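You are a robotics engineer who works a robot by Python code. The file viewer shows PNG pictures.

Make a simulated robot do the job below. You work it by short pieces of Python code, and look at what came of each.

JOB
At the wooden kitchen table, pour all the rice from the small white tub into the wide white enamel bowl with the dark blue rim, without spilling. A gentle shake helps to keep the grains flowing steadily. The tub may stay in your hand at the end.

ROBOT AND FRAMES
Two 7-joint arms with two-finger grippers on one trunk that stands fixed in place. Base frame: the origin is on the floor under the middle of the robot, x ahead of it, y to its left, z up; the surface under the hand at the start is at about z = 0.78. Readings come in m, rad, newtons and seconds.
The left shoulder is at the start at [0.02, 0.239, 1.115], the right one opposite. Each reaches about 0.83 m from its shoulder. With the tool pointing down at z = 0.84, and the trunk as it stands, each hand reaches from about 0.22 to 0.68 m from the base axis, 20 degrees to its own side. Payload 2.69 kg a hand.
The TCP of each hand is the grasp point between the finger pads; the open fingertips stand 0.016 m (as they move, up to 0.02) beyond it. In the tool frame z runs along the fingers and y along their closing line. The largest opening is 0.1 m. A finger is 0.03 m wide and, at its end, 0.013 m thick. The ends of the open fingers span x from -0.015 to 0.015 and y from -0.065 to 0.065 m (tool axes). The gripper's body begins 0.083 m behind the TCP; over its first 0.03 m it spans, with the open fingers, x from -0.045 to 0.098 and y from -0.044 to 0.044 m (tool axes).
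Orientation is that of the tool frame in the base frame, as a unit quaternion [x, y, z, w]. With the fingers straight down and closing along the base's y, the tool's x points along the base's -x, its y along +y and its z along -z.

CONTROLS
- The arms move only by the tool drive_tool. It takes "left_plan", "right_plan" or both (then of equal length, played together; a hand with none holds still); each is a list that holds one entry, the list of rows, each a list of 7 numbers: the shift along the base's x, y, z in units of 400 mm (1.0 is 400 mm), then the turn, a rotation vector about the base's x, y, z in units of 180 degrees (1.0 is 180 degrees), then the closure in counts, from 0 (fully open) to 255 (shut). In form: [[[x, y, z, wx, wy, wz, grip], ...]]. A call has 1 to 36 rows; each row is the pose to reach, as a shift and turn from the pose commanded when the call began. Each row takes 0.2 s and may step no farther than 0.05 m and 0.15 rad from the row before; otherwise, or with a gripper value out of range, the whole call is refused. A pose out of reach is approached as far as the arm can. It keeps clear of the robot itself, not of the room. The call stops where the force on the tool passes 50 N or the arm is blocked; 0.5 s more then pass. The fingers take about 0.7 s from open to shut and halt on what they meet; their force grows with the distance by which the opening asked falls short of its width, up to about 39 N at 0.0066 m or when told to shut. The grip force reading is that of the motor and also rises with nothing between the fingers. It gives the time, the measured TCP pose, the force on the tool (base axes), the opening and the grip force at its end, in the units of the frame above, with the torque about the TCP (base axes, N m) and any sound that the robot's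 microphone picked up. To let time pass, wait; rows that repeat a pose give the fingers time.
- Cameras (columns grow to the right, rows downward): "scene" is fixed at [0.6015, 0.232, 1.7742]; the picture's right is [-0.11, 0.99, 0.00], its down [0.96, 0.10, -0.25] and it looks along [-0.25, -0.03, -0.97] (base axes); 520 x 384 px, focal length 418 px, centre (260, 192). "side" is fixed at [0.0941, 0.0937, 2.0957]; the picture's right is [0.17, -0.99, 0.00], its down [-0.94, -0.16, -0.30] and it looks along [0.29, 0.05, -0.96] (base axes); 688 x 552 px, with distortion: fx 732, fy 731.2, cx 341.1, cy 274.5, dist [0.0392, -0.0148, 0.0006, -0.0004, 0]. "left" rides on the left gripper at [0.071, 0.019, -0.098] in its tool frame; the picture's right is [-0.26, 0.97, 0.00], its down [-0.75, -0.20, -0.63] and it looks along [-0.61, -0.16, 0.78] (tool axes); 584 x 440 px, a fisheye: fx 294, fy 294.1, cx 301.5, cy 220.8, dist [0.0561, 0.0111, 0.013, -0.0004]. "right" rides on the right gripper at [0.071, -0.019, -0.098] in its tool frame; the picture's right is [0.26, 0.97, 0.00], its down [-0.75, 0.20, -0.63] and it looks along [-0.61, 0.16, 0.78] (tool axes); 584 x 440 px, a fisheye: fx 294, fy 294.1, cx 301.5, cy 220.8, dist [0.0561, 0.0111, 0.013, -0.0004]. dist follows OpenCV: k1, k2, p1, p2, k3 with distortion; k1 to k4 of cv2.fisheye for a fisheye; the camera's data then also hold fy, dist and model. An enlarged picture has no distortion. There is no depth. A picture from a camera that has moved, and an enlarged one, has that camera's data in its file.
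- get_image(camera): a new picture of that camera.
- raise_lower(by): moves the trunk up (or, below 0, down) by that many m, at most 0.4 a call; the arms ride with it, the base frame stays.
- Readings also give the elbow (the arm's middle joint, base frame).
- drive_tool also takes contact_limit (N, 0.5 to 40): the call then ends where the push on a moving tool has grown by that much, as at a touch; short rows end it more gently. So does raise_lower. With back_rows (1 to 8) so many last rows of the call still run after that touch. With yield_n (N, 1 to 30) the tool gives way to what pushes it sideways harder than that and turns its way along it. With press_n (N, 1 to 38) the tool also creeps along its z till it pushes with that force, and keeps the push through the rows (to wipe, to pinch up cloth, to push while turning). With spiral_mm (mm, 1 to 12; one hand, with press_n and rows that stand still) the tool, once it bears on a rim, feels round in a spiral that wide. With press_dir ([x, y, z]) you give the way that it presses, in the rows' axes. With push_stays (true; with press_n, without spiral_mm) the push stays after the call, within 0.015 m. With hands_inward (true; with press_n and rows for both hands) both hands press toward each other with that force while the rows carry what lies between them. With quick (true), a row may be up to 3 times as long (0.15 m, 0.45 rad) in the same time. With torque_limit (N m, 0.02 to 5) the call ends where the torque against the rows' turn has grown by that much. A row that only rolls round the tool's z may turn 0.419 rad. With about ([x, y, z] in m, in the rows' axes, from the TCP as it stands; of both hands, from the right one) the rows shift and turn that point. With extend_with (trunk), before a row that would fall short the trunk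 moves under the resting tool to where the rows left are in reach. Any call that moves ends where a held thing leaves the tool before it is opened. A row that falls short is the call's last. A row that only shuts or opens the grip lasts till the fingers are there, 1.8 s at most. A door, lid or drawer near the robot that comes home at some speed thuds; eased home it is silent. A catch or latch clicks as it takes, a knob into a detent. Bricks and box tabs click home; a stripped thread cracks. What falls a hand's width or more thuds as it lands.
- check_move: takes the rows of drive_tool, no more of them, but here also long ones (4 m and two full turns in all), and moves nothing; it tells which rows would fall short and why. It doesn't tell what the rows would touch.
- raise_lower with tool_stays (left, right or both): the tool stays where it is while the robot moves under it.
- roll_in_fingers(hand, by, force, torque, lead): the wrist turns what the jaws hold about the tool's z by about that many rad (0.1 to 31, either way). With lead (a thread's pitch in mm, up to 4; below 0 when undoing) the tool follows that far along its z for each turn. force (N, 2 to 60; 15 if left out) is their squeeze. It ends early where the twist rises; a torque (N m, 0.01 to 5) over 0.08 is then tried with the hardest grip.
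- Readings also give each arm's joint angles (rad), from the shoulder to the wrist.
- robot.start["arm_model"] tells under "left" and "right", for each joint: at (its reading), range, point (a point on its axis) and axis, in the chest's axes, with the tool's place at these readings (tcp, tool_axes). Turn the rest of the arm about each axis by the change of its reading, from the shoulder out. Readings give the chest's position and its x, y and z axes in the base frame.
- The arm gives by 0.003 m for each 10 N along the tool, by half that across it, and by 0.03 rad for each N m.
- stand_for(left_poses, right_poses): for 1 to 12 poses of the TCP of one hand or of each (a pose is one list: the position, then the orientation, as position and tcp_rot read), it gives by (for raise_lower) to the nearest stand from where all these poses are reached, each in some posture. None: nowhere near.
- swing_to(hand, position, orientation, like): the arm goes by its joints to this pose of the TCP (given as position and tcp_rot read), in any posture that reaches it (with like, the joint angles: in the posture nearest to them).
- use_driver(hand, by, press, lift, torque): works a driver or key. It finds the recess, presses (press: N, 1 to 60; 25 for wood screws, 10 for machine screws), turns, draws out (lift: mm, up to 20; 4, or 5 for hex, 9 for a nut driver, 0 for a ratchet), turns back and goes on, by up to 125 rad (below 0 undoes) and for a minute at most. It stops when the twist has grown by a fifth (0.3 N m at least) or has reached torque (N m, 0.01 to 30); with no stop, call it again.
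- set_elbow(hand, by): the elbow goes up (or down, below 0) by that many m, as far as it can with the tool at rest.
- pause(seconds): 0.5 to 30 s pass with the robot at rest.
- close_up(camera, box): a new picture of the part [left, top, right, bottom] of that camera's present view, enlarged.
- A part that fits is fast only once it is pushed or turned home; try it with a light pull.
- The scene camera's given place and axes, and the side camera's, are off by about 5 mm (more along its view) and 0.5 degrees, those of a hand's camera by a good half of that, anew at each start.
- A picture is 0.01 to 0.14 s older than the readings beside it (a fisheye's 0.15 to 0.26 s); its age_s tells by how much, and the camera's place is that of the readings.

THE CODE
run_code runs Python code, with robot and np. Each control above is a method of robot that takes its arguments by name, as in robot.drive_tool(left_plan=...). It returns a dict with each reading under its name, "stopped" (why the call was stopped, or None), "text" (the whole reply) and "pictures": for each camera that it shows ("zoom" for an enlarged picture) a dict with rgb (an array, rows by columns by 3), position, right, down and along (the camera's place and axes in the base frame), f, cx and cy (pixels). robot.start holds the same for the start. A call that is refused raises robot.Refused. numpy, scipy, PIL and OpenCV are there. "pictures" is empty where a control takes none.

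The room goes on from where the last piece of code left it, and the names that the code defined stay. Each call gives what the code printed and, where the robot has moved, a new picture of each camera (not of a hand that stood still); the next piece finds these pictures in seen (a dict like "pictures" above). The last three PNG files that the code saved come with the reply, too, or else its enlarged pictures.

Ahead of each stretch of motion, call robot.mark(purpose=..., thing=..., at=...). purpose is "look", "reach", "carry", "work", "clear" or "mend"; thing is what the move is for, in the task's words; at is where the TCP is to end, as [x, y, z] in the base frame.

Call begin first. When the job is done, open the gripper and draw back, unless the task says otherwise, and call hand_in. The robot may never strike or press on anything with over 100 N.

Request:
begin()

```text
The code runs in /workdir/runs/start0.
clock: 0.0
left_position: [0.3591, 0.4365, 1.1642]
left_tcp_rot: [0.001, 1.0, -0.001, 0.0]
left_force: [0.1, -0.3, -0.1]
left_ft_torque: [0.02, 0.0, -0.02]
left_gripper_width: 0.0998
left_finger_force: 0.0
left_joint angles: [2.978, 0.031, -0.611, 1.695, 0.082, -1.283, -0.63]
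left_elbow: [0.0993, 0.2683, 1.4268]
right_position: [0.4317, 0.0069, 1.2192]
right_tcp_rot: [0.0, 1.0, -0.001, 0.001]
right_force: [0.4, -0.3, -0.1]
right_ft_torque: [0.01, 0.0, 0.03]
right_gripper_width: 0.1
right_finger_force: 0.1
right_joint angles: [2.36, 0.073, 1.391, 1.122, 2.316, 1.806, -2.073]
right_elbow: [0.2532, -0.2358, 1.3424]
trunk travel left (down, up): [-0.341, 0.349]
chest position: [0.0195, 0.0004, 1.1138]
chest axes: [[0.9999, 0.0004, -0.0172], [-0.0004, 1.0, -0.0001], [0.0172, 0.0001, 0.9999]]
at 0 s; pictures: scene, right, left, side
```

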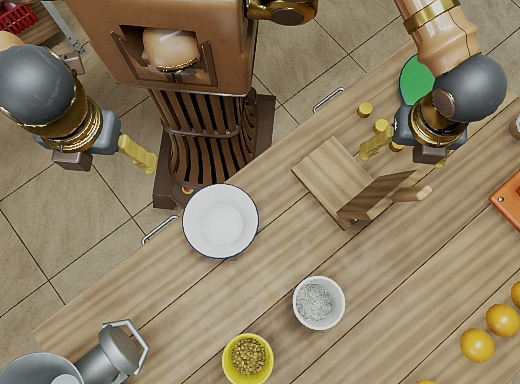

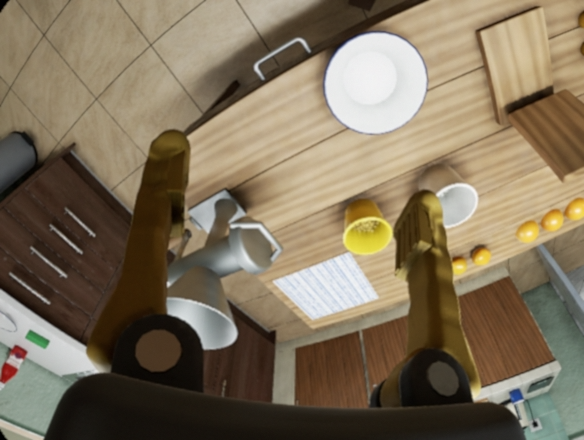

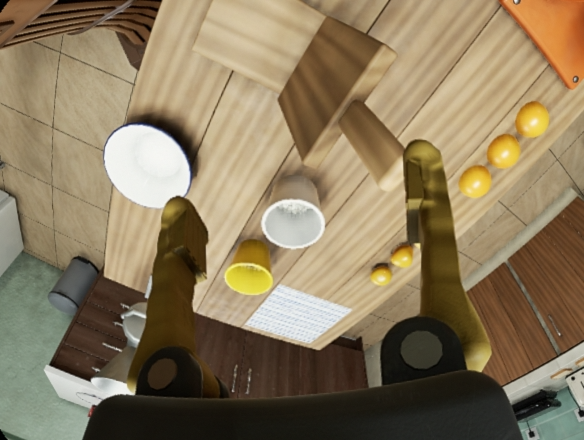

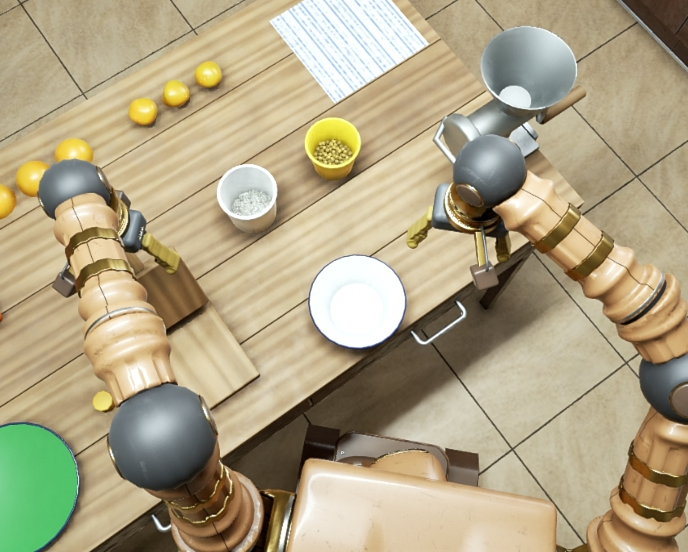

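```python
from PIL import Image
import cv2, json
print(robot.start.keys())
for k,v in robot.start['pictures'].items():
    print(k,{a:b for a,b in v.items() if a!='rgb'})
print(robot.start['arm_model'])
z1=robot.close_up(camera='side',box=[200,100,420,360])
z2=robot.close_up(camera='scene',box=[170,170,370,384])
for z in (z1,z2):
    print(z['text'])
    print({a:b for a,b in z['pictures']['zoom'].items() if a!='rgb'}, z['pictures']['zoom']['rgb'].shape)
Image.fromarray(z1['pictures']['zoom']['rgb']).save('z1.png')
Image.fromarray(z2['pictures']['zoom']['rgb']).save('z2.png')
```

```text
dict_keys(['stopped', 'text', 'clock', 'left_position', 'left_tcp_rot', 'left_force', 'left_ft_torque', 'left_gripper_width', 'left_finger_force', 'left_joint angles', 'left_elbow', 'right_position', 'right_tcp_rot', 'right_force', 'right_ft_torque', 'right_gripper_width', 'right_finger_force', 'right_joint angles', 'right_elbow', 'trunk travel left (down, up)', 'chest position', 'chest axes', 'pictures', 'arm_model'])
scene {'position': array([0.6015, 0.232 , 1.7742]), 'right': array([-0.1081,  0.9941,  0.    ]), 'down': array([ 0.9627,  0.1047, -0.2496]), 'along': array([-0.2482, -0.027 , -0.9683]), 'f': 418.2, 'cx': 260.0, 'cy': 192.0, 'age_s': 0.104}
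right {'position': array([ 0.3597, -0.0141,  1.3167]), 'right': array([-2.581e-01,  9.662e-01, -2.000e-04]), 'down': array([0.7517, 0.201 , 0.6281]), 'along': array([ 0.6068,  0.162 , -0.7781]), 'f': 294.0, 'cx': 301.5, 'cy': 220.8, 'fy': 294.1, 'dist': array([ 0.0561,  0.0111,  0.013 , -0.0004]), 'model': 'fisheye', 'age_s': 0.18}
left {'position': array([0.2886, 0.4561, 1.2629]), 'right': array([ 0.2571,  0.9664, -0.0026]), 'down': array([ 0.7517, -0.1983,  0.629 ]), 'along': array([ 0.6074, -0.1637, -0.7773]), 'f': 294.0, 'cx': 301.5, 'cy': 220.8, 'fy': 294.1, 'dist': array([ 0.0561,  0.0111,  0.013 , -0.0004]), 'model': 'fisheye', 'age_s': 0.185}
side {'position': array([0.0941, 0.0937, 2.0957]), 'right': array([ 0.1677, -0.9858,  0.    ]), 'down': array([-0.9416, -0.1602, -0.2961]), 'along': array([ 0.2919,  0.0497, -0.9552]), 'f': 732.0, 'cx': 341.1, 'cy': 274.5, 'fy': 731.2, 'dist': array([ 0.0392, -0.0148,  0.0006, -0.0004,  0.    ]), 'model': 'radial', 'age_s': 0.096}
{'left': {'at': [2.97788, 0.03194, -0.61017, 1.69437, 0.08273, -1.28317, -0.63024], 'range': [[-1.15192, 2.96706], [-0.40143, 2.56563], [-2.56563, 2.56563], [0.03491, 2.51327], [-2.86234, 2.86234], [-2.00713, 2.00713], [-3.00197, 3.00197]], 'point': [[0.0008, 0.1697, 0.0004], [0.0008, 0.2388, 0.0005], [0.0149, 0.2418, 0.0961], [0.0717, 0.266, 0.3152], [0.1536, 0.3228, 0.3191], [0.3123, 0.437, 0.2667], [0.3141, 0.4369, 0.2118]], 'axis': [[0.0, -1.0, -0.0001], [-0.9893, 0.0, 0.146], [-0.146, -0.0319, -0.9888], [-0.5707, 0.8191, 0.0578], [-0.7839, -0.5645, 0.2585], [0.589, -0.8079, 0.0221], [-0.0341, 0.0025, 0.9994]], 'slides': [False, False, False, False, False, False, False], 'tcp': [0.3193, 0.4365, 0.0619], 'tool_axes': [[-0.9994, 0.0, -0.0341], [0.0, 1.0, -0.0025], [0.0341, -0.0025, -0.9994]]}, 'right':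 {'at': [2.35934, 0.07313, 1.39155, 1.12294, 2.3164, 1.80572, -2.07275], 'range': [[-1.15192, 2.96706], [-0.40143, 2.56563], [-2.56563, 2.56563], [0.03491, 2.51327], [-2.86234, 2.86234], [-2.00713, 2.00713], [-3.00197, 3.00197]], 'point': [[0.0008, -0.1698, 0.0004], [0.0008, -0.2389, 0.0004], [0.0676, -0.2459, 0.07], [0.2287, -0.2334, 0.2302], [0.2887, -0.1667, 0.2739], [0.3817, 0.0059, 0.3239], [0.3836, 0.0058, 0.2689]], 'axis': [[0.0, -1.0, -0.0001], [0.7213, 0.0, -0.6926], [0.6907, -0.0731, 0.7194], [-0.7008, 0.1777, 0.6909], [0.4599, 0.8529, 0.2471], [-0.8761, 0.4812, -0.0304], [0.0337, -0.0016, -0.9994]], 'slides': [False, False, False, False, False, False, False], 'tcp': [0.3886, 0.0056, 0.119], 'tool_axes': [[-0.9994, -0.0001, -0.0337], [0.0, 1.0, -0.0016], [0.0337, -0.0016, -0.9994]]}}
2.11 times; it has an f, cx and cy of its own
{'position': array([0.0941, 0.0937, 2.0957]), 'right': array([ 0.1677, -0.9858,  0.    ]), 'down': array([-0.9416, -0.1602, -0.2961]), 'along': array([ 0.2919,  0.0497, -0.9552]), 'f': 1542.8, 'cx': 409.3, 'cy': 367.5, 'age_s': 0.096} (548, 688, 3)
1.79 times; it has an f, cx and cy of its own
{'position': array([0.6015, 0.232 , 1.7742]), 'right': array([-0.1081,  0.9941,  0.    ]), 'down': array([ 0.9627,  0.1047, -0.2496]), 'along': array([-0.2482, -0.027 , -0.9683]), 'f': 750.3, 'cx': 242.1, 'cy': 39.5, 'age_s': 0.104} (384, 520, 3)
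at 0 s; pictures: z1.png, z2.png
```

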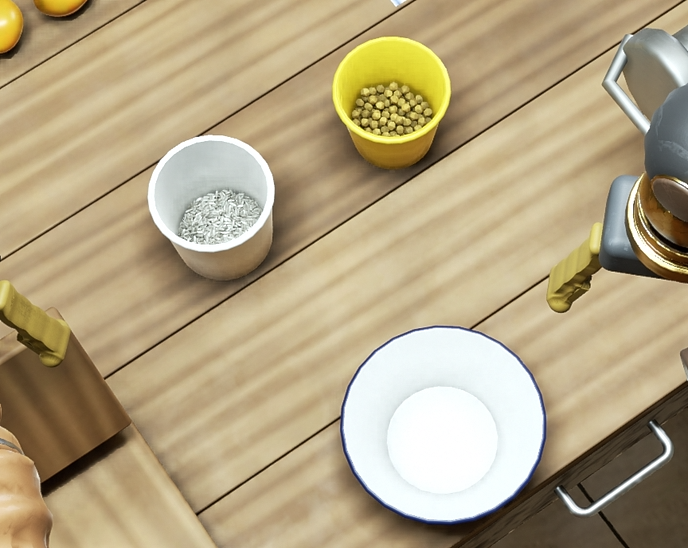

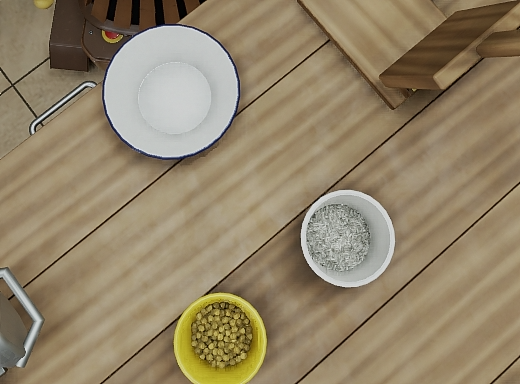

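```python
Z={}
def cu(name,cam,box):
    z=robot.close_up(camera=cam,box=box)['pictures']['zoom']; Z[name]=z
    Image.fromarray(z['rgb']).save(name+'.png'); print(name,z['rgb'].shape,z['f'],z['cx'],z['cy']); return z
cu('tub_side','side',[195,150,305,240])
cu('tub_scene','scene',[275,268,365,336])
cu('tub_left','left',[240,165,350,255])
```

```text
tub_side (548, 688, 3) 4453.3 897.4 757.5
tub_scene (384, 520, 3) 2361.4 -78.8 -429.2
tub_left (584, 584, 3) 1528.9 327.0 349.8
at 0 s; pictures: tub_side.png, tub_scene.png, tub_left.png
```

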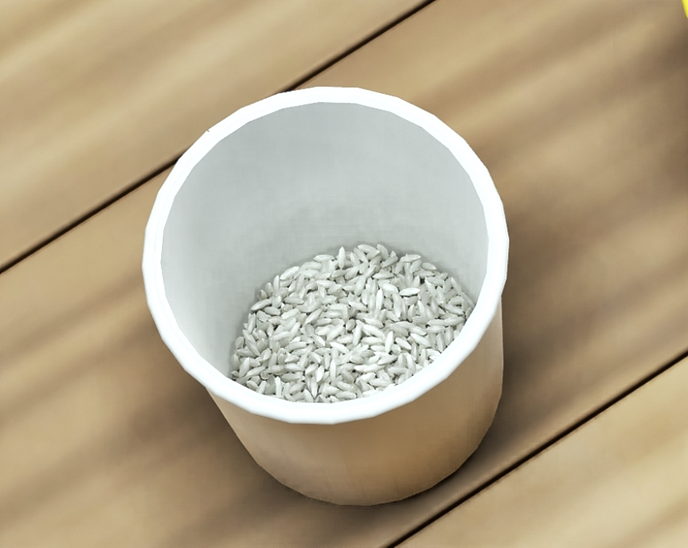

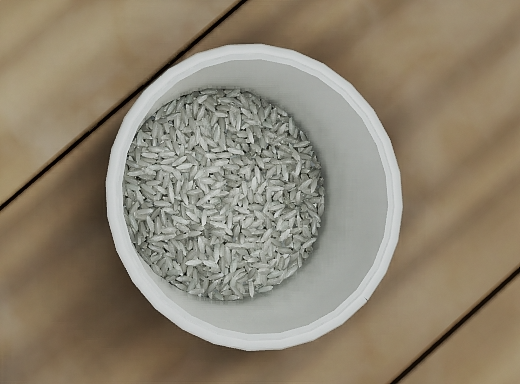

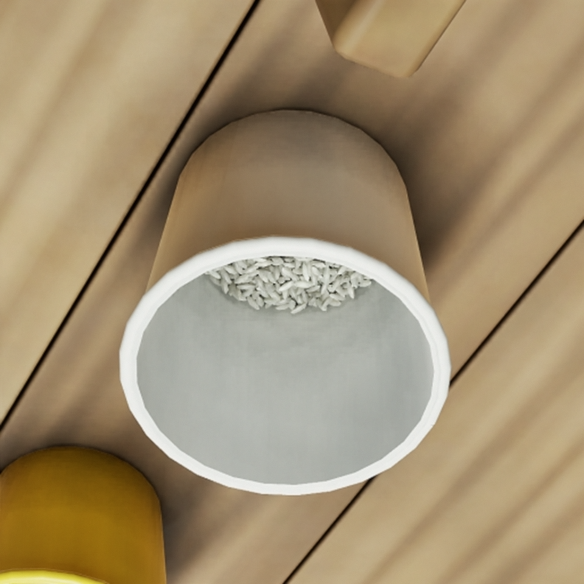

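```python
cu('tub_right','right',[405,150,495,240])
cu('bowl_side','side',[295,245,420,355])
cu('bowl_scene','scene',[165,178,275,263])
cu('bowl_left','left',[95,110,205,220])
cu('bowl_right','right',[315,22,437,144])
for k,z in Z.items(): print(k, z['position'],z['right'],z['down'],z['along'])
def mont(names,fn):
    ims=[Z[n]['rgb'] for n in names]; h=max(i.shape[0] for i in ims)
    Image.fromarray(np.hstack([np.pad(i,((0,h-i.shape[0]),(0,0),(0,0))) for i in ims])).save(fn)
mont(['bowl_side','bowl_scene'],'m1.png'); mont(['bowl_left','bowl_right'],'m2.png'); mont(['tub_right'],'m3.png')
```

```text
tub_right (584, 584, 3) 1477.0 -539.3 442.2
bowl_side (548, 688, 3) 3642.1 262.4 147.0
bowl_scene (384, 520, 3) 1889.1 440.7 63.2
bowl_left (584, 584, 3) 1143.6 970.6 553.6
bowl_right (584, 584, 3) 1043.2 -26.3 861.6
tub_side [0.0941 0.0937 2.0957] [ 0.1677 -0.9858  0.    ] [-0.9416 -0.1602 -0.2961] [ 0.2919  0.0497 -0.9552]
tub_scene [0.6015 0.232  1.7742] [-0.1081  0.9941  0.    ] [ 0.9627  0.1047 -0.2496] [-0.2482 -0.027  -0.9683]
tub_left [0.2886 0.4561 1.2629] [ 0.2571  0.9664 -0.0026] [ 0.7517 -0.1983  0.629 ] [ 0.6074 -0.1637 -0.7773]
tub_right [ 0.3597 -0.0141  1.3167] [-2.581e-01  9.662e-01 -2.000e-04] [0.7517 0.201  0.6281] [ 0.6068  0.162  -0.7781]
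bowl_side [0.0941 0.0937 2.0957] [ 0.1677 -0.9858  0.    ] [-0.9416 -0.1602 -0.2961] [ 0.2919  0.0497 -0.9552]
bowl_scene [0.6015 0.232  1.7742] [-0.1081  0.9941  0.    ] [ 0.9627  0.1047 -0.2496] [-0.2482 -0.027  -0.9683]
bowl_left [0.2886 0.4561 1.2629] [ 0.2571  0.9664 -0.0026] [ 0.7517 -0.1983  0.629 ] [ 0.6074 -0.1637 -0.7773]
bowl_right [ 0.3597 -0.0141  1.3167] [-2.581e-01  9.662e-01 -2.000e-04] [0.7517 0.201  0.6281] [ 0.6068  0.162  -0.7781]
at 0 s; pictures: m1.png, m2.png, m3.png
```

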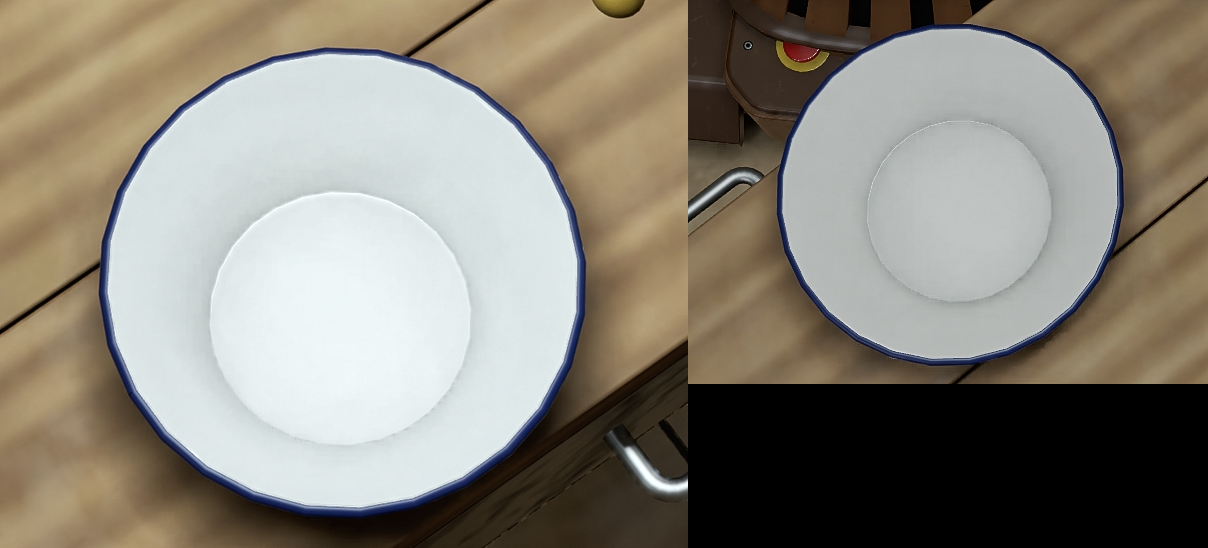

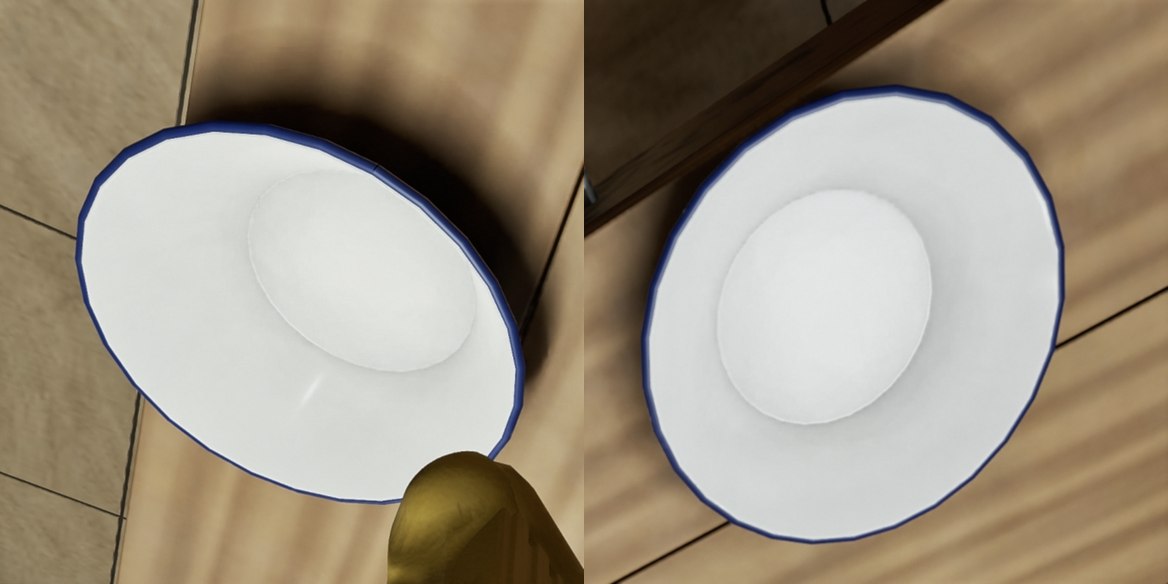

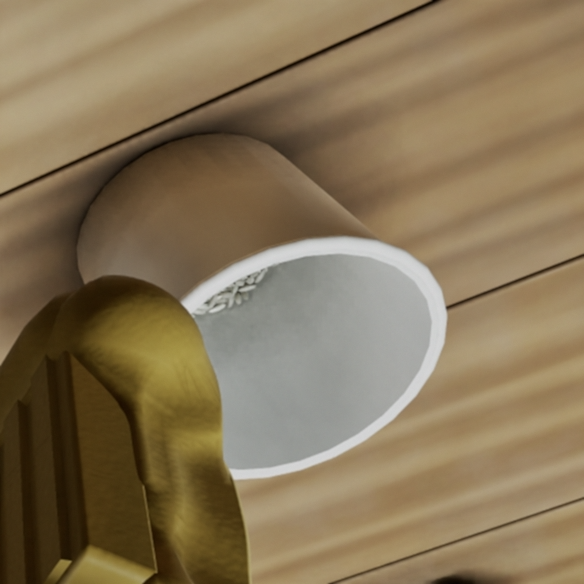

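```python
from scipy.optimize import least_squares
from scipy.spatial.transform import Rotation as Rot, Slerp
def ray(z,uv):
    uv=np.atleast_2d(np.array(uv,float))
    if 'dist' in z and z.get('dist') is not None:
        K=np.array([[z['f'],0,z['cx']],[0,z.get('fy',z['f']),z['cy']],[0,0,1.]])
        if z['model']=='fisheye': n=cv2.fisheye.undistortPoints(uv[:,None,:],K,np.array(z['dist']))[:,0]
        else: n=cv2.undistortPoints(uv[:,None,:],K,np.array(z['dist']))[:,0]
    else:
        n=np.c_[(uv[:,0]-z['cx'])/z['f'],(uv[:,1]-z['cy'])/z['f']]
    d=n[:,:1]*z['right']+n[:,1:]*z['down']+z['along']
    return d/np.linalg.norm(d,axis=1,keepdims=True)
def onz(z,uv,h):
    d=ray(z,uv); return z['position']+d*((h-z['position'][2])/d[:,2:])
def proj(z,P):
    P=np.atleast_2d(P)-z['position']; c=np.c_[P@z['right'],P@z['down'],P@z['along']]
    if 'dist' in z and z.get('dist') is not None:
        K=np.array([[z['f'],0,z['cx']],[0,z.get('fy',z['f']),z['cy']],[0,0,1.]])
        if z['model']=='fisheye': return cv2.fisheye.projectPoints(c[:,None,:],np.zeros(3),np.zeros(3),K,np.array(z['dist']))[0][:,0]
        return cv2.projectPoints(c,np.zeros(3),np.zeros(3),K,np.array(z['dist']))[0][:,0]
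    return np.c_[z['cx']+z['f']*c[:,0]/c[:,2],z['cy']+z['f']*c[:,1]/c[:,2]]
def tri(obs):
    A=np.zeros((3,3));b=np.zeros(3)
    for z,uv in obs:
        d=ray(z,uv)[0];M=np.eye(3)-np.outer(d,d);A+=M;b+=M@z['position']
    p=np.linalg.solve(A,b)
    return p,[np.linalg.norm(np.cross(p-z['position'],ray(z,uv)[0])) for z,uv in obs]
def fitc(P):
    A=np.c_[2*P[:,:2],np.ones(len(P))];s=np.linalg.lstsq(A,(P[:,:2]**2).sum(1),rcond=None)[0]
    r=np.sqrt(s[2]+s[0]**2+s[1]**2);return np.array([s[0],s[1],r,np.std(np.linalg.norm(P[:,:2]-s[:2],axis=1))])
def fitall(D,x0):
    def res(x): return np.concatenate([np.linalg.norm(onz(Z[k],v,x[2])[:,:2]-x[:2],axis=1)-x[3] for k,v in D.items()])
    s=least_squares(res,x0);print(s.x.round(4),res(s.x).std())
    for k,v in D.items(): print('  ',k,fitc(onz(Z[k],v,s.x[2])).round(4))
    return s.x
rim={'tub_side':[(143,265),(158,195),(208,131),(280,92),(320,87),(400,98),(465,142),(503,208),(508,245),(498,312),(447,380),(375,417),(332,423),(252,411),(183,367),(148,303)],
'tub_scene':[(107,190),(124,118),(180,62),(245,44),(320,60),(378,117),(402,190),(398,240),(368,300),(310,341),(250,350),(190,335),(135,285)],
'tub_left':[(120,360),(128,320),(175,267),(245,240),(290,237),(370,255),(428,302),(450,360),(440,415),(390,468),(320,492),(275,494),(200,478),(138,425)],
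'tub_right':[(185,297),(225,267),(300,240),(350,237),(410,255),(440,290),(447,320),(432,375),(385,428),(310,466),(240,479)]}
tubrim=fitall(rim,[0.6,0.3,0.87,0.05])
base={'tub_side':[(245,448),(275,479),(320,500),(360,505),(400,500),(440,481),(480,442),(497,410)],
'tub_left':[(181,172),(200,143),(240,118),(290,109),(340,118),(380,143),(402,175)],
'tub_right':[(78,250),(85,215),(110,180),(150,150),(200,134),(240,134),(270,146)]}
tubbase=fitall(base,[0.6,0.3,0.78,0.04])
brim={'bowl_side':[(99,290),(118,190),(180,108),(272,57),(330,48),(430,62),(520,120),(575,207),(586,270),(570,370),(510,455),(415,507),(355,517),(250,502),(160,442),(110,350)],
'bowl_scene':[(x-688,y) for x,y in [(778,200),(795,122),(850,56),(925,26),(965,25),(1040,46),(1100,105),(1124,190),(1112,258),(1060,328),(985,363),(940,366),(870,345),(805,287)]],
'bowl_left':[(76,255),(95,180),(165,128),(225,122),(330,142),(420,193),(495,280),(525,375),(512,437),(385,504),(280,484),(190,430),(110,345)],
'bowl_right':[(x-584,y) for x,y in [(642,360),(660,262),(708,182),(785,116),(880,86),(950,95),(1030,155),(1064,245),(1056,345),(1010,437),(925,513),(820,544),(730,523),(660,445)]]}
bowlrim=fitall(brim,[0.4,0.1,0.85,0.08])
bb={'bowl_side':[(210,318),(245,232),(340,191),(430,226),(471,318),(435,405),(340,445),(250,410)],
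'bowl_scene':[(x-688,y) for x,y in [(867,212),(895,146),(960,120),(1025,147),(1052,210),(1025,275),(960,302),(893,275)]],
'bowl_left':[(248,240),(265,190),(262,290),(310,345),(395,372),(455,352),(476,305)],
'bowl_right':[(x-584,y) for x,y in [(716,325),(745,240),(835,189),(905,215),(932,285),(900,375),(810,424),(742,395)]]}
bowlbot=fitall(bb,[0.4,0.1,0.79,0.04])
```

```text
[0.5925 0.3549 0.8794 0.055 ] 0.003131620685491468
   tub_side [5.916e-01 3.501e-01 5.430e-02 3.000e-04]
   tub_scene [5.936e-01 3.539e-01 5.440e-02 3.000e-04]
   tub_left [5.949e-01 3.593e-01 5.460e-02 4.000e-04]
   tub_right [0.5884 0.3586 0.0548 0.0006]
[0.5914 0.3554 0.7878 0.0457] 0.0034326904098135615
   tub_side [5.905e-01 3.493e-01 4.410e-02 1.000e-04]
   tub_left [5.926e-01 3.603e-01 4.380e-02 1.000e-04]
   tub_right [5.851e-01 3.548e-01 4.290e-02 2.000e-04]
[0.4354 0.1273 0.8351 0.0875] 0.0035530884492990756
   bowl_side [4.357e-01 1.226e-01 8.750e-02 4.000e-04]
   bowl_scene [0.4366 0.1241 0.0876 0.0006]
   bowl_left [0.4385 0.1303 0.0873 0.0007]
   bowl_right [4.311e-01 1.327e-01 8.760e-02 4.000e-04]
[0.4354 0.127  0.781  0.0492] 0.0037704495406073787
   bowl_side [4.355e-01 1.224e-01 4.870e-02 2.000e-04]
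   bowl_scene [4.369e-01 1.234e-01 4.910e-02 3.000e-04]
   bowl_left [0.4389 0.1294 0.0493 0.0006]
   bowl_right [4.304e-01 1.319e-01 4.910e-02 2.000e-04]
at 0 s; pictures: none, as the robot has not moved
```

```python
cu('press_scene','scene',[280,110,460,245])
cu('press_left','left',[180,0,420,210])
cu('press_right','right',[440,0,584,200])
```

```text
press_scene (384, 520, 3) 1189.4 -52.9 233.2
press_left (584, 584, 3) 574.1 295.8 571.2
press_right (584, 584, 3) 512.6 -235.5 622.5
at 0 s; pictures: press_scene.png, press_left.png, press_right.png
```

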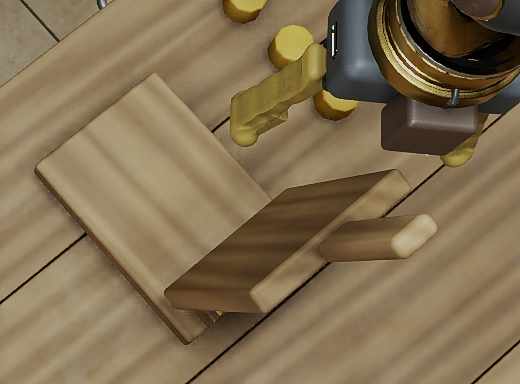

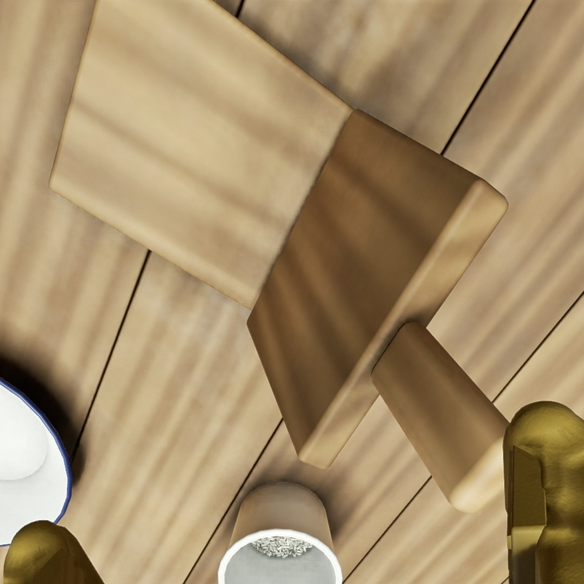

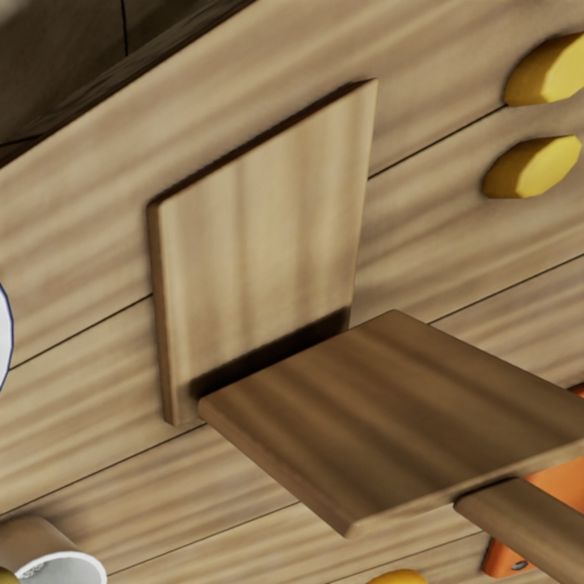

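```python
S,L,Rr=Z['press_scene'],Z['press_left'],Z['press_right']
pp={}
pp['lid_top_near']=tri([(S,(250,293)),(L,(299,458)),(Rr,(352,525))])
pp['lid_top_near_b']=tri([(S,(266,313)),(L,(328,468))])
pp['lid_top_far']=tri([(S,(395,169)),(L,(480,178))])
pp['lid_top_far_b']=tri([(S,(411,189)),(L,(508,203))])
pp['lid_bot_near']=tri([(S,(165,291)),(L,(248,321)),(Rr,(200,400))])
pp['lid_bot_far']=tri([(S,(287,188)),(L,(355,109)),(Rr,(394,309))])
pp['handle_top']=tri([(S,(392,242)),(L,(450,498))])
pp['handle_bot']=tri([(S,(319,247)),(L,(372,374)),(Rr,(455,503))])
pp['base1']=tri([(S,(36,168)),(L,(52,183)),(Rr,(160,205))])
pp['base2']=tri([(S,(154,73)),(Rr,(377,80))])
for k,v in pp.items(): print(k,v[0].round(3),np.round(v[1],4))
P0=robot.start['pictures']
print('yellow',tri([(P0['scene'],(247.5,359)),(P0['side'],(332.5,143)),(P0['left'],(249,279)),(P0['right'],(367,236))]))
print('oranges',onz(P0['side'],[(143,111),(176,94),(208,74),(74,157),(34,178)],0.81).round(3))
print('grinder funnel',tri([(P0['side'],(529,68)),(P0['right'],(198,323))]), 'grinder mouth',tri([(P0['side'],(455,135)),(P0['right'],(255,247)),(P0['scene'],(122,347))]))
print('table edge',onz(P0['side'],[(583,203),(400,338),(220,465)],0.778).round(3))
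print('chest front',tri([(P0['side'],(303,462)),(P0['scene'],(243,92))]))
AM=robot.start['arm_model']['left']
CH=np.array(robot.start['chest position']);CA=np.array(robot.start['chest axes'])
def fk(q,ch=CH,CA=CA,am=AM):
    R=np.eye(3);t=np.zeros(3);pts=[]
    for i in range(7):
        p=np.array(am['point'][i]);a=np.array(am['axis'][i]);a=a/np.linalg.norm(a)
        pts.append(R@p+t)
        Ri=Rot.from_rotvec(a*(q[i]-am['at'][i])).as_matrix()
        t=R@(p-Ri@p)+t;R=R@Ri
    tcp=R@np.array(am['tcp'])+t;Rt=R@np.array(am['tool_axes']).T
    return CA.T@tcp+ch,CA.T@Rt,np.array(pts)@CA+ch
print(fk(robot.start['left_joint angles']))
```

```text
lid_top_near [0.421 0.419 1.   ] [0.0038 0.0033 0.0025]
lid_top_near_b [0.434 0.431 0.993] [0.0034 0.0034]
lid_top_far [0.326 0.513 1.   ] [0.0041 0.0041]
lid_top_far_b [0.337 0.525 0.997] [0.0034 0.0034]
lid_bot_near [0.39  0.389 0.841] [0.0048 0.0041 0.0032]
lid_bot_far [0.295 0.483 0.844] [0.0051 0.0057 0.0039]
handle_top [0.404 0.478 1.091] [0.0025 0.0025]
handle_bot [0.388 0.461 1.005] [0.0037 0.0032 0.0008]
base1 [0.282 0.281 0.797] [0.0072 0.0046 0.0061]
base2 [0.191 0.368 0.815] [0.0036 0.0036]
yellow (array([0.72041599, 0.22094685, 0.86474786]), [np.float64(0.0016453234115849302), np.float64(0.004366428594234703), np.float64(0.004715027614550953), np.float64(0.004378906681557219)])
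oranges [[0.754 0.601 0.81 ]
 [0.802 0.546 0.81 ]
 [0.857 0.494 0.81 ]
 [0.634 0.707 0.81 ]
 [0.579 0.769 0.81 ]]
grinder funnel (array([ 0.79301739, -0.07992737,  1.07839873]), [np.float64(0.00958648496300062), np.float64(0.009586484963000646)]) grinder mouth (array([ 0.71167952, -0.00219996,  0.96908012]), [np.float64(0.006871481237134484), np.float64(0.005198457578266986), np.float64(0.005637780739682659)])
table edge [[ 0.718 -0.275  0.778]
 [ 0.395  0.035  0.778]
 [ 0.12   0.311  0.778]]
chest front (array([0.14582211, 0.15320748, 0.90635929]), [np.float64(0.009937769556651517), np.float64(0.00993776955665154)])
(array([0.33932448, 0.43724122, 1.17021046]), array([[-0.99989756, -0.00119586,  0.01621132],
       [-0.00113188,  1.00000174, -0.00120575],
       [-0.01620994, -0.0012308 , -0.99990049]]), array([[0.02023892, 0.17010036, 1.11416923],
       [0.02021299, 0.23920037, 1.11426231],
       [0.03594375, 0.24212473, 1.20961457],
       [0.09646046, 0.26617785, 1.4277446 ],
       [0.17835741, 0.32306726, 1.43023525],
       [0.33599029, 0.43747597, 1.37511322],
       [0.33680759, 0.437447  , 1.32018709]]))
at 0 s; pictures: none, as the robot has not moved
```

```python
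cu('f1','left',[110,180,290,400])
cu('f2','left',[350,120,520,370])
cu('f3','scene',[100,115,180,185])
cu('f4','side',[395,170,525,295])
cu('f5','right',[370,175,490,370])
mont(['f1','f2'],'m1.png');mont(['f3','f4'],'m2.png');mont(['f5'],'m3.png')
rice={'tub_scene':[(140,125),(175,97),(222,88),(270,101),(310,143),(325,195),(312,250),(272,288),(225,301),(175,288),(140,255)],
'tub_side':[(232,365),(245,315),(280,273),(325,253),(370,246),(420,258),(458,283),(474,305)],
'tub_left':[(207,275),(235,297),(265,309),(300,313),(335,305),(370,284)]}
fitall(rice,[0.59,0.35,0.8,0.04])
inner={'tub_side':[(162,265),(178,195),(222,138),(285,106),(325,102),(395,113),(450,152),(484,210),(488,245),(478,305),(430,367),(368,398),(330,403),(260,394),(198,352),(167,298)],
'tub_left':[(137,365),(145,325),(185,283),(250,258),(290,256),(360,272),(412,313),(434,365),(424,412),(380,458),(315,481),(275,483),(205,467),(152,418)]}
fitall(inner,[0.59,0.35,0.88,0.05])
# per-camera: height of base and rice from concentricity with the rim
for nm,D in (('base',base),('rice',rice)):
  for k,v in D.items():
    c=fitc(onz(Z[k],rim[k],0.879))
    hs=np.arange(0.76,0.84,0.0005);e=[np.linalg.norm(fitc(onz(Z[k],v,h))[:2]-c[:2]) for h in hs];h=hs[np.argmin(e)]
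    print(nm,k,round(h,4),fitc(onz(Z[k],v,h)).round(4),min(e))
```

```text
f1 (584, 584, 3) 625.7 563.5 98.5
f2 (584, 584, 3) 547.0 -13.6 229.0
f3 (384, 520, 3) 2293.9 918.3 422.4
f4 (548, 688, 3) 3205.9 -175.9 457.8
f5 (584, 584, 3) 733.1 -82.6 129.5
[0.594  0.3531 0.789  0.0412] 0.0022649224503944023
   tub_scene [5.935e-01 3.530e-01 4.160e-02 2.000e-04]
   tub_side [5.930e-01 3.506e-01 4.080e-02 3.000e-04]
   tub_left [6.000e-01 3.584e-01 3.870e-02 2.000e-04]
[0.5979 0.3544 0.8727 0.0492] 0.002892934354483899
   tub_side [5.950e-01 3.519e-01 4.890e-02 3.000e-04]
   tub_left [6.010e-01 3.573e-01 4.950e-02 3.000e-04]
base tub_side 0.784 [5.919e-01 3.500e-01 4.420e-02 1.000e-04] 0.00020015599447045657
base tub_left 0.7835 [5.953e-01 3.594e-01 4.420e-02 1.000e-04] 0.00018519522579672076
base tub_right 0.781 [5.880e-01 3.596e-01 4.350e-02 2.000e-04] 0.0009397020584731477
rice tub_scene 0.782 [5.935e-01 3.539e-01 4.190e-02 2.000e-04] 0.00017368965122183209
rice tub_side 0.792 [5.918e-01 3.500e-01 4.070e-02 3.000e-04] 0.0001634249089613021
rice tub_left 0.796 [5.955e-01 3.598e-01 3.810e-02 2.000e-04] 0.0006232873837885867
at 0 s; pictures: m1.png, m2.png, m3.png
```

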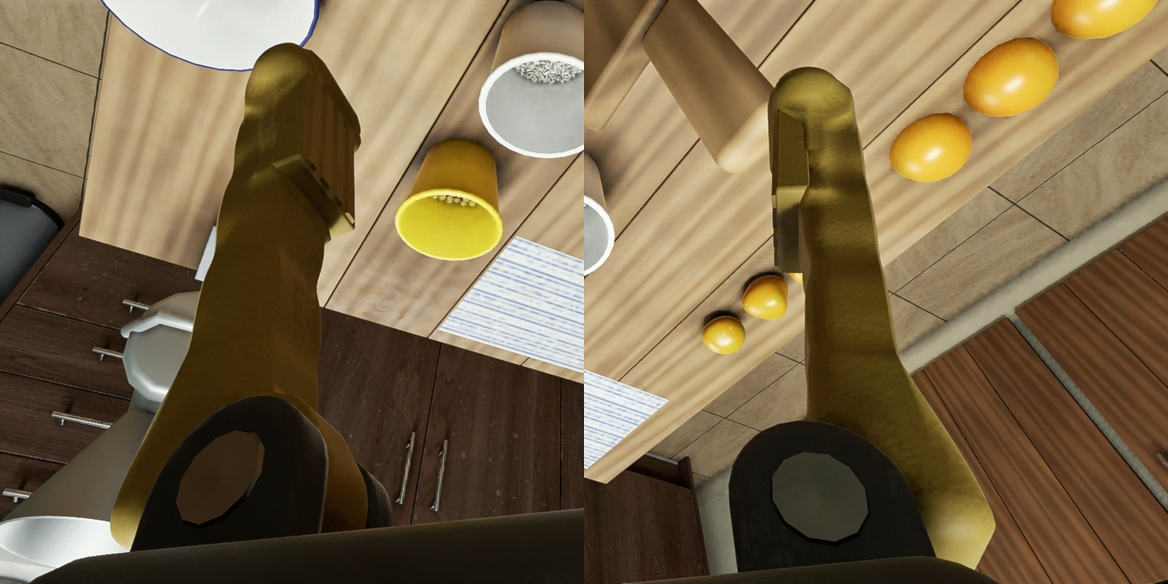

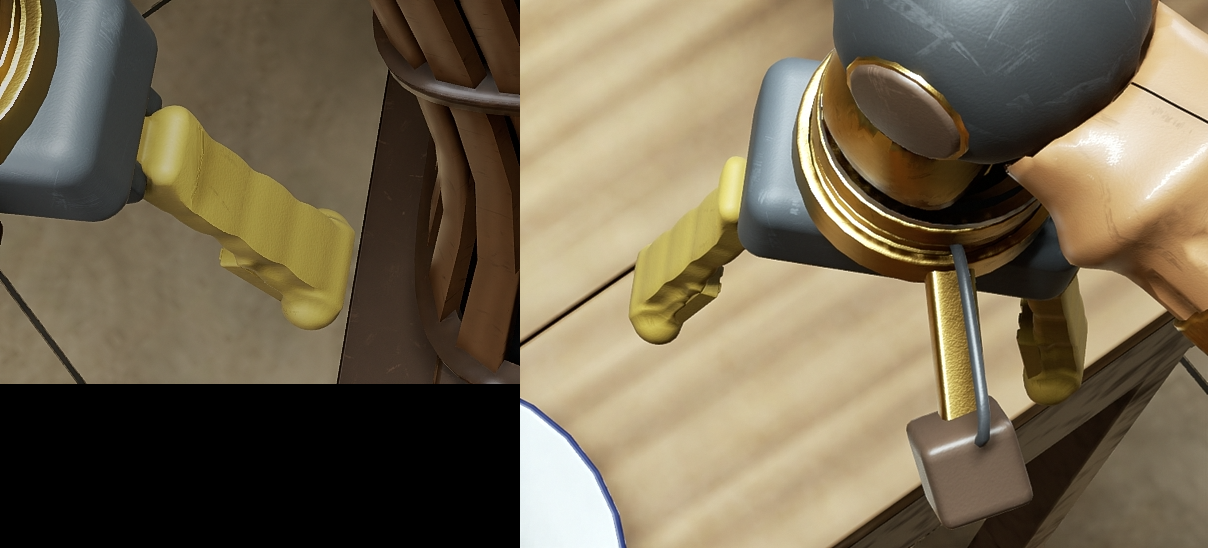

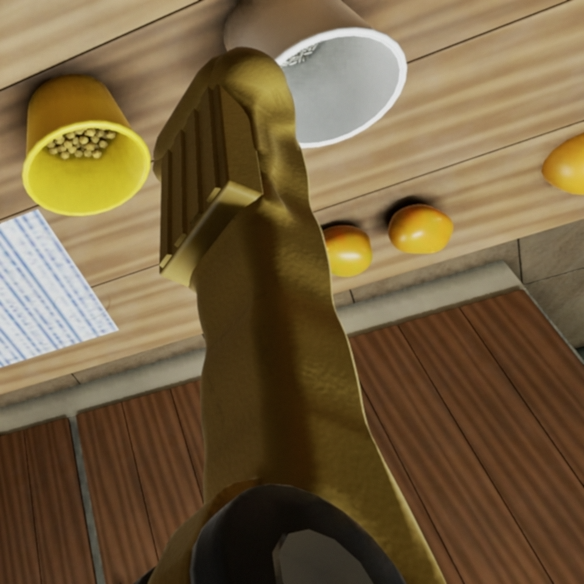

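```python
def tool_of(r,h='left'): return np.array(r[h+'_position']),Rot.from_quat(r[h+'_tcp_rot']).as_matrix()
pR,RR=tool_of(robot.start,'right')
def on_tool_y(z,uv,p,R,y):
    o=R.T@(z['position']-p);d=ray(z,uv)@R
    return o+d*((y-o[1])/d[:,1:2])
print(on_tool_y(Z['f5'],[(219,86),(229,180),(160,272),(162,160)],pR,RR,0.05).round(4))
up=np.array([0,0,1.])
def hv(a): a=np.radians(a);return np.array([np.cos(a),np.sin(a),0])
def rv(ax,deg): return Rot.from_rotvec(np.array(ax)/np.linalg.norm(ax)*np.radians(deg)).as_matrix()
TUB=np.array([0.5935,0.3555,0.879]);BOWL=np.array([0.436,0.127,0.835])
def grasp(psi,side,al,D=0.018,fw=0.005,C=TUB):
    b=hv(psi);n=hv(psi+side*90)
    z=-(b*np.sin(np.radians(al))+up*np.cos(np.radians(al)))
    x=b*np.cos(np.radians(al))-up*np.sin(np.radians(al))
    R=np.c_[x,np.cross(z,x),z]
    R=rv(np.cross(up,n),4.6)@R
    p=C+n*(0.0515-D*0.08-0.006)-up*D-b*fw
    return p,R
def pourpose(g,psi,daz,th,lip,C=TUB):
    p,R=g;l0=C-hv(psi)*0.0515
    M=rv(np.cross(up,hv(daz)),th)@rv(up,daz-(psi-180))
    return lip+M@(p-l0),M@R
lo,hi=np.array(AM['range']).T
OFF=np.array([0.02,0,-0.006])
def ik(p,R,q0,ch=CH,w=0.02):
    def res(q):
        t,Rt,_=fk(q,ch);return np.r_[(t+OFF-p)*3,Rot.from_matrix(Rt@R.T).as_rotvec(),w*(q-q0)]
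    s=least_squares(res,np.clip(q0,lo+0.031,hi-0.031),bounds=(lo+0.03,hi-0.03));return s.x,np.linalg.norm(res(s.x)[:6])
def interp(a,b,n):
    sl=Slerp([0,1],Rot.from_matrix([a[1],b[1]]))
    return [(a[0]+(b[0]-a[0])*t,sl(t).as_matrix()) for t in np.linspace(0,1,n+1)[1:]]
st=tool_of(robot.start);q0=np.array(robot.start['left_joint angles'])
np.set_printoptions(suppress=True,linewidth=200)
for psi,daz in [(240,60),(255,75),(260,110),(260,150),(180,-90),(170,-110)]:
  for side in (1,-1):
    g=grasp(psi,side,40);q=q0.copy();em=0
    for P in interp(st,g,6): q,e=ik(*P,q);em=max(em,e)
    print(psi,daz,side,'grasp',q.round(2),round(em,3),'elb',fk(q)[2][3].round(2),'wr',fk(q)[2][5].round(2))
    lip=BOWL-hv(daz)*0.02+up*0.015
    a=pourpose(g,psi,daz,70,lip+up*0.02)
    for P in interp(g,a,6)+[pourpose(g,psi,daz,t,lip) for t in (85,100,115,130)]: q,e=ik(*P,q);em=max(em,e)
    print('        pour',q.round(2),round(em,3),'elb',fk(q)[2][3].round(2),'wr',fk(q)[2][5].round(2))
```

```text
[[ 0.0129  0.05    0.0081]
 [ 0.0055  0.05   -0.0086]
 [-0.019   0.05   -0.0081]
 [-0.0075  0.05    0.0107]]
240 60 1 grasp [ 1.88 -0.37 -0.56  1.19 -0.08 -0.58  1.3 ] 0.002 elb [0.32 0.14 1.18] wr [0.56 0.22 1.02]
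        pour [ 1.57  0.29  0.54  0.89  0.6  -1.8   0.76] 0.002 elb [0.33 0.32 1.09] wr [0.57 0.27 0.9 ]
240 60 -1 grasp [ 2.06 -0.37 -0.52  1.71  0.24 -0.07  1.01] 0.015 elb [0.3  0.14 1.23] wr [0.46 0.28 1.02]
        pour [ 1.77  0.54  0.41  1.46  0.56 -1.53  0.64] 0.015 elb [0.3  0.4  1.14] wr [0.47 0.33 0.9 ]
255 75 1 grasp [ 1.73 -0.35 -0.76  0.92  0.14 -0.89  1.38] 0.001 elb [0.33 0.15 1.14] wr [0.59 0.22 1.02]
        pour [ 1.69  0.38  0.4   1.18  0.8  -1.58  0.62] 0.001 elb [0.32 0.35 1.12] wr [0.52 0.31 0.9 ]
255 75 -1 grasp [ 2.05 -0.37 -0.45  1.6  -0.32 -0.36  1.79] 0.003 elb [0.3  0.13 1.23] wr [0.49 0.25 1.02]
        pour [ 1.58  0.91  0.86  1.69  0.33 -1.11  0.82] 0.003 elb [0.24 0.48 1.1 ] wr [0.41 0.34 0.9 ]
260 110 1 grasp [ 1.69 -0.31 -0.79  0.81  0.14 -1.01  1.45] 0.001 elb [0.33 0.16 1.13] wr [0.61 0.22 1.02]
        pour [ 1.81  0.74  0.45  1.74  1.14 -1.02  0.22] 0.001 elb [0.27 0.45 1.15] wr [0.4  0.33 0.9 ]
260 110 -1 grasp [ 2.04 -0.37 -0.45  1.55 -0.3  -0.46  1.84] 0.003 elb [0.3  0.13 1.23] wr [0.5  0.24 1.02]
        pour [ 0.37  1.09  2.22  2.14 -0.15 -0.28  1.11] 0.003 elb [0.1  0.51 0.96] wr [0.29 0.3  0.9 ]
260 150 1 grasp [ 1.69 -0.31 -0.79  0.81  0.14 -1.01  1.45] 0.001 elb [0.33 0.16 1.13] wr [0.61 0.22 1.02]
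        pour [ 1.47  1.05  0.86  2.22 -1.09  0.93  2.25] 0.001 elb [0.2  0.51 1.08] wr [0.27 0.28 0.9 ]
260 150 -1 grasp [ 2.04 -0.37 -0.45  1.55 -0.3  -0.46  1.84] 0.003 elb [0.3  0.13 1.23] wr [0.5  0.24 1.02]
        pour [ 1.8   0.11  0.3   2.36 -0.5   1.9   2.66] 0.003 elb [0.34 0.27 1.16] wr [0.21 0.18 0.9 ]
180 -90 1 grasp [ 2.21  0.24  0.03  1.76  0.28  0.28 -0.57] 0.0 elb [0.29 0.31 1.28] wr [0.45 0.3  1.02]
        pour [ 1.86 -0.37  0.54  1.58 -1.22 -1.98 -0.16] 0.119 elb [0.31 0.11 1.18] wr [ 0.36 -0.04  0.92]
180 -90 -1 grasp [ 2.21  0.64  0.1   1.63  0.21  0.07 -0.79] 0.0 elb [0.25 0.43 1.25] wr [0.45 0.41 1.02]
        pour [ 1.77 -0.37  0.39  1.18 -1.29 -1.98 -0.38] 0.16 elb [0.32 0.11 1.14] wr [ 0.46 -0.03  0.92]
170 -110 1 grasp [ 2.22  0.4   0.1   1.78  0.15  0.24 -0.74] 0.0 elb [0.28 0.36 1.27] wr [0.44 0.32 1.02]
        pour [ 1.88 -0.37  0.57  1.79 -1.49 -1.98 -0.11] 0.054 elb [0.31 0.11 1.18] wr [ 0.3  -0.03  0.91]
170 -110 -1 grasp [ 2.17  0.71  0.17  1.53  0.19 -0.09 -0.99] 0.0 elb [0.24 0.45 1.23] wr [0.46 0.43 1.02]
        pour [ 1.78 -0.37  0.52  1.36 -1.58 -1.98 -0.34] 0.092 elb [0.31 0.11 1.15] wr [ 0.4  -0.06  0.92]
at 0 s; pictures: none, as the robot has not moved
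```

```python
PSI,SIDE,AL,DAZ=222,1,42,62
G=grasp(PSI,SIDE,AL)
cmd=[st[0].copy(),st[1].copy()]
def rows_of(poses,grips,base=None):
    b=base or cmd
    if np.isscalar(grips): grips=[grips]*len(poses)
    return [[*map(float,(p-b[0])/0.4),*map(float,Rot.from_matrix(R@b[1].T).as_rotvec()/np.pi),float(g)] for (p,R),g in zip(poses,grips)]
def steps(poses):
    P=[tuple(cmd)]+list(poses)
    return max(np.linalg.norm(a[0]-b[0]) for a,b in zip(P,P[1:])),max(Rot.from_matrix(a[1]@b[1].T).magnitude() for a,b in zip(P,P[1:]))
def go(poses,grips,**kw):
    global last
    r=robot.drive_tool(left_plan=[rows_of(poses,grips)],**kw);last=r
    print(r['text'])
    m=tool_of(r)
    if r['stopped']: cmd[0],cmd[1]=m
    else: cmd[0],cmd[1]=poses[-1][0].copy(),poses[-1][1].copy()
    print('err',(m[0]-poses[-1][0]).round(4),Rot.from_matrix(m[1]@poses[-1][1].T).as_rotvec().round(4))
    return r
def bez(Ps,t):
    Ps=[np.array(p) for p in Ps]
    while len(Ps)>1: Ps=[a+(b-a)*t for a,b in zip(Ps,Ps[1:])]
    return Ps[0]
ss=lambda t:(lambda u:u*u*(3-2*u))(np.clip(t,0,1))
adir=(-G[1][:,2]+up);adir/=np.linalg.norm(adir)
PRE=(G[0]+adir*0.075,G[1])
sl=Slerp([0,1],Rot.from_matrix([st[1],G[1]]))
N=16;ts=np.linspace(0,1,N+1)[1:]
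reach=[(bez([st[0],st[0]+[0.10,-0.09,0.0],PRE[0]+adir*0.13,PRE[0]],ss(t)),sl(ss(t)).as_matrix()) for t in ts]
rg=[round(125*ss(t)) for t in ts]
print(G[0],PRE[0],steps(reach))
# obstacle cloud
def seg(a,b,n=12): return np.linspace(a,b,n)
lid=np.vstack([seg(a,b) for a,b in zip(seg(pp['lid_top_near'][0],pp['lid_top_far'][0]),seg(pp['lid_bot_near'][0],pp['lid_bot_far'][0]))])
lid=np.vstack([lid,lid+[0.013,0.012,-0.005]])
hd=seg(pp['handle_bot'][0],pp['handle_top'][0]+[0,0,0.005]);OB=np.vstack([lid,hd,hd+[-0.025,0.025,0],hd+[0.01,0.01,0]])
def box(x,y,z,n=4): return np.array([[a,b,c] for a in np.linspace(*x,n) for b in np.linspace(*y,n) for c in np.linspace(*z,n)])
HAND=np.vstack([box((-.015,.015),(-.065,.065),(-.083,.02),5),box((-.045,.045),(-.078,.078),(-.14,-.083),6),box((.045,.098),(-.01,.044),(-.125,-.083)),box((-.045,.045),(-.045,.045),(-.25,-.14))])
from scipy.spatial.distance import cdist
q=q0.copy()
for P in reach+[G]:
    q,e=ik(*P,q);pts=fk(q)[2]
    print(P[0].round(3),'hand',cdist(HAND@P[1].T+P[0],OB).min().round(3),'forearm axis',cdist(seg(pts[3],pts[5]+OFF),OB).min().round(3))
c=robot.check_move(left_plan=[rows_of(reach+[G],rg+[125])]);print(c)
lipf=BOWL-hv(DAZ)*0.02+up*0.015
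seq=[PRE,G,(G[0]+up*0.08,G[1]),pourpose(G,PSI,DAZ,45,lipf+up*0.07)]+[pourpose(G,PSI,DAZ,t,lipf) for t in (85,100,115,125,130,135,140,145)]
c=robot.check_move(left_plan=[rows_of(reach+seq[1:],125)]);print(c['text'])
```

```text
[0.62669762 0.32610269 0.861     ] [0.60831293 0.30632541 0.93097044] (np.float64(0.03815907575934611), 0.09405360611388686)
[0.362 0.433 1.164] hand 0.048 forearm axis 0.28
[0.372 0.425 1.164] hand 0.05 forearm axis 0.28
[0.387 0.412 1.161] hand 0.048 forearm axis 0.281
[0.407 0.396 1.156] hand 0.046 forearm axis 0.28
[0.43  0.378 1.147] hand 0.05 forearm axis 0.279
[0.456 0.359 1.134] hand 0.066 forearm axis 0.278
[0.483 0.341 1.116] hand 0.092 forearm axis 0.277
[0.509 0.325 1.093] hand 0.101 forearm axis 0.276
[0.534 0.312 1.067] hand 0.105 forearm axis 0.277
[0.556 0.303 1.04 ] hand 0.114 forearm axis 0.279
[0.574 0.299 1.013] hand 0.127 forearm axis 0.277
[0.588 0.298 0.987] hand 0.128 forearm axis 0.267
[0.597 0.3   0.964] hand 0.13 forearm axis 0.258
[0.604 0.303 0.947] hand 0.133 forearm axis 0.252
[0.607 0.305 0.935] hand 0.134 forearm axis 0.248
[0.608 0.306 0.931] hand 0.134 forearm axis 0.247
[0.627 0.326 0.861] hand 0.131 forearm axis 0.223
{'stopped': None, 'text': 'every row is in reach', 'every row is in reach': '', 'pictures': {}}
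left hand would fall short: row 11 (row 11: the arm would meet the robot's body; short by 0.018 m and 0.052 rad; the last pose is in reach with the trunk moved by -0.15 m; with extend_with the robot looks for a place from which the rows are in reach)
at 0 s; pictures: scene, side
```

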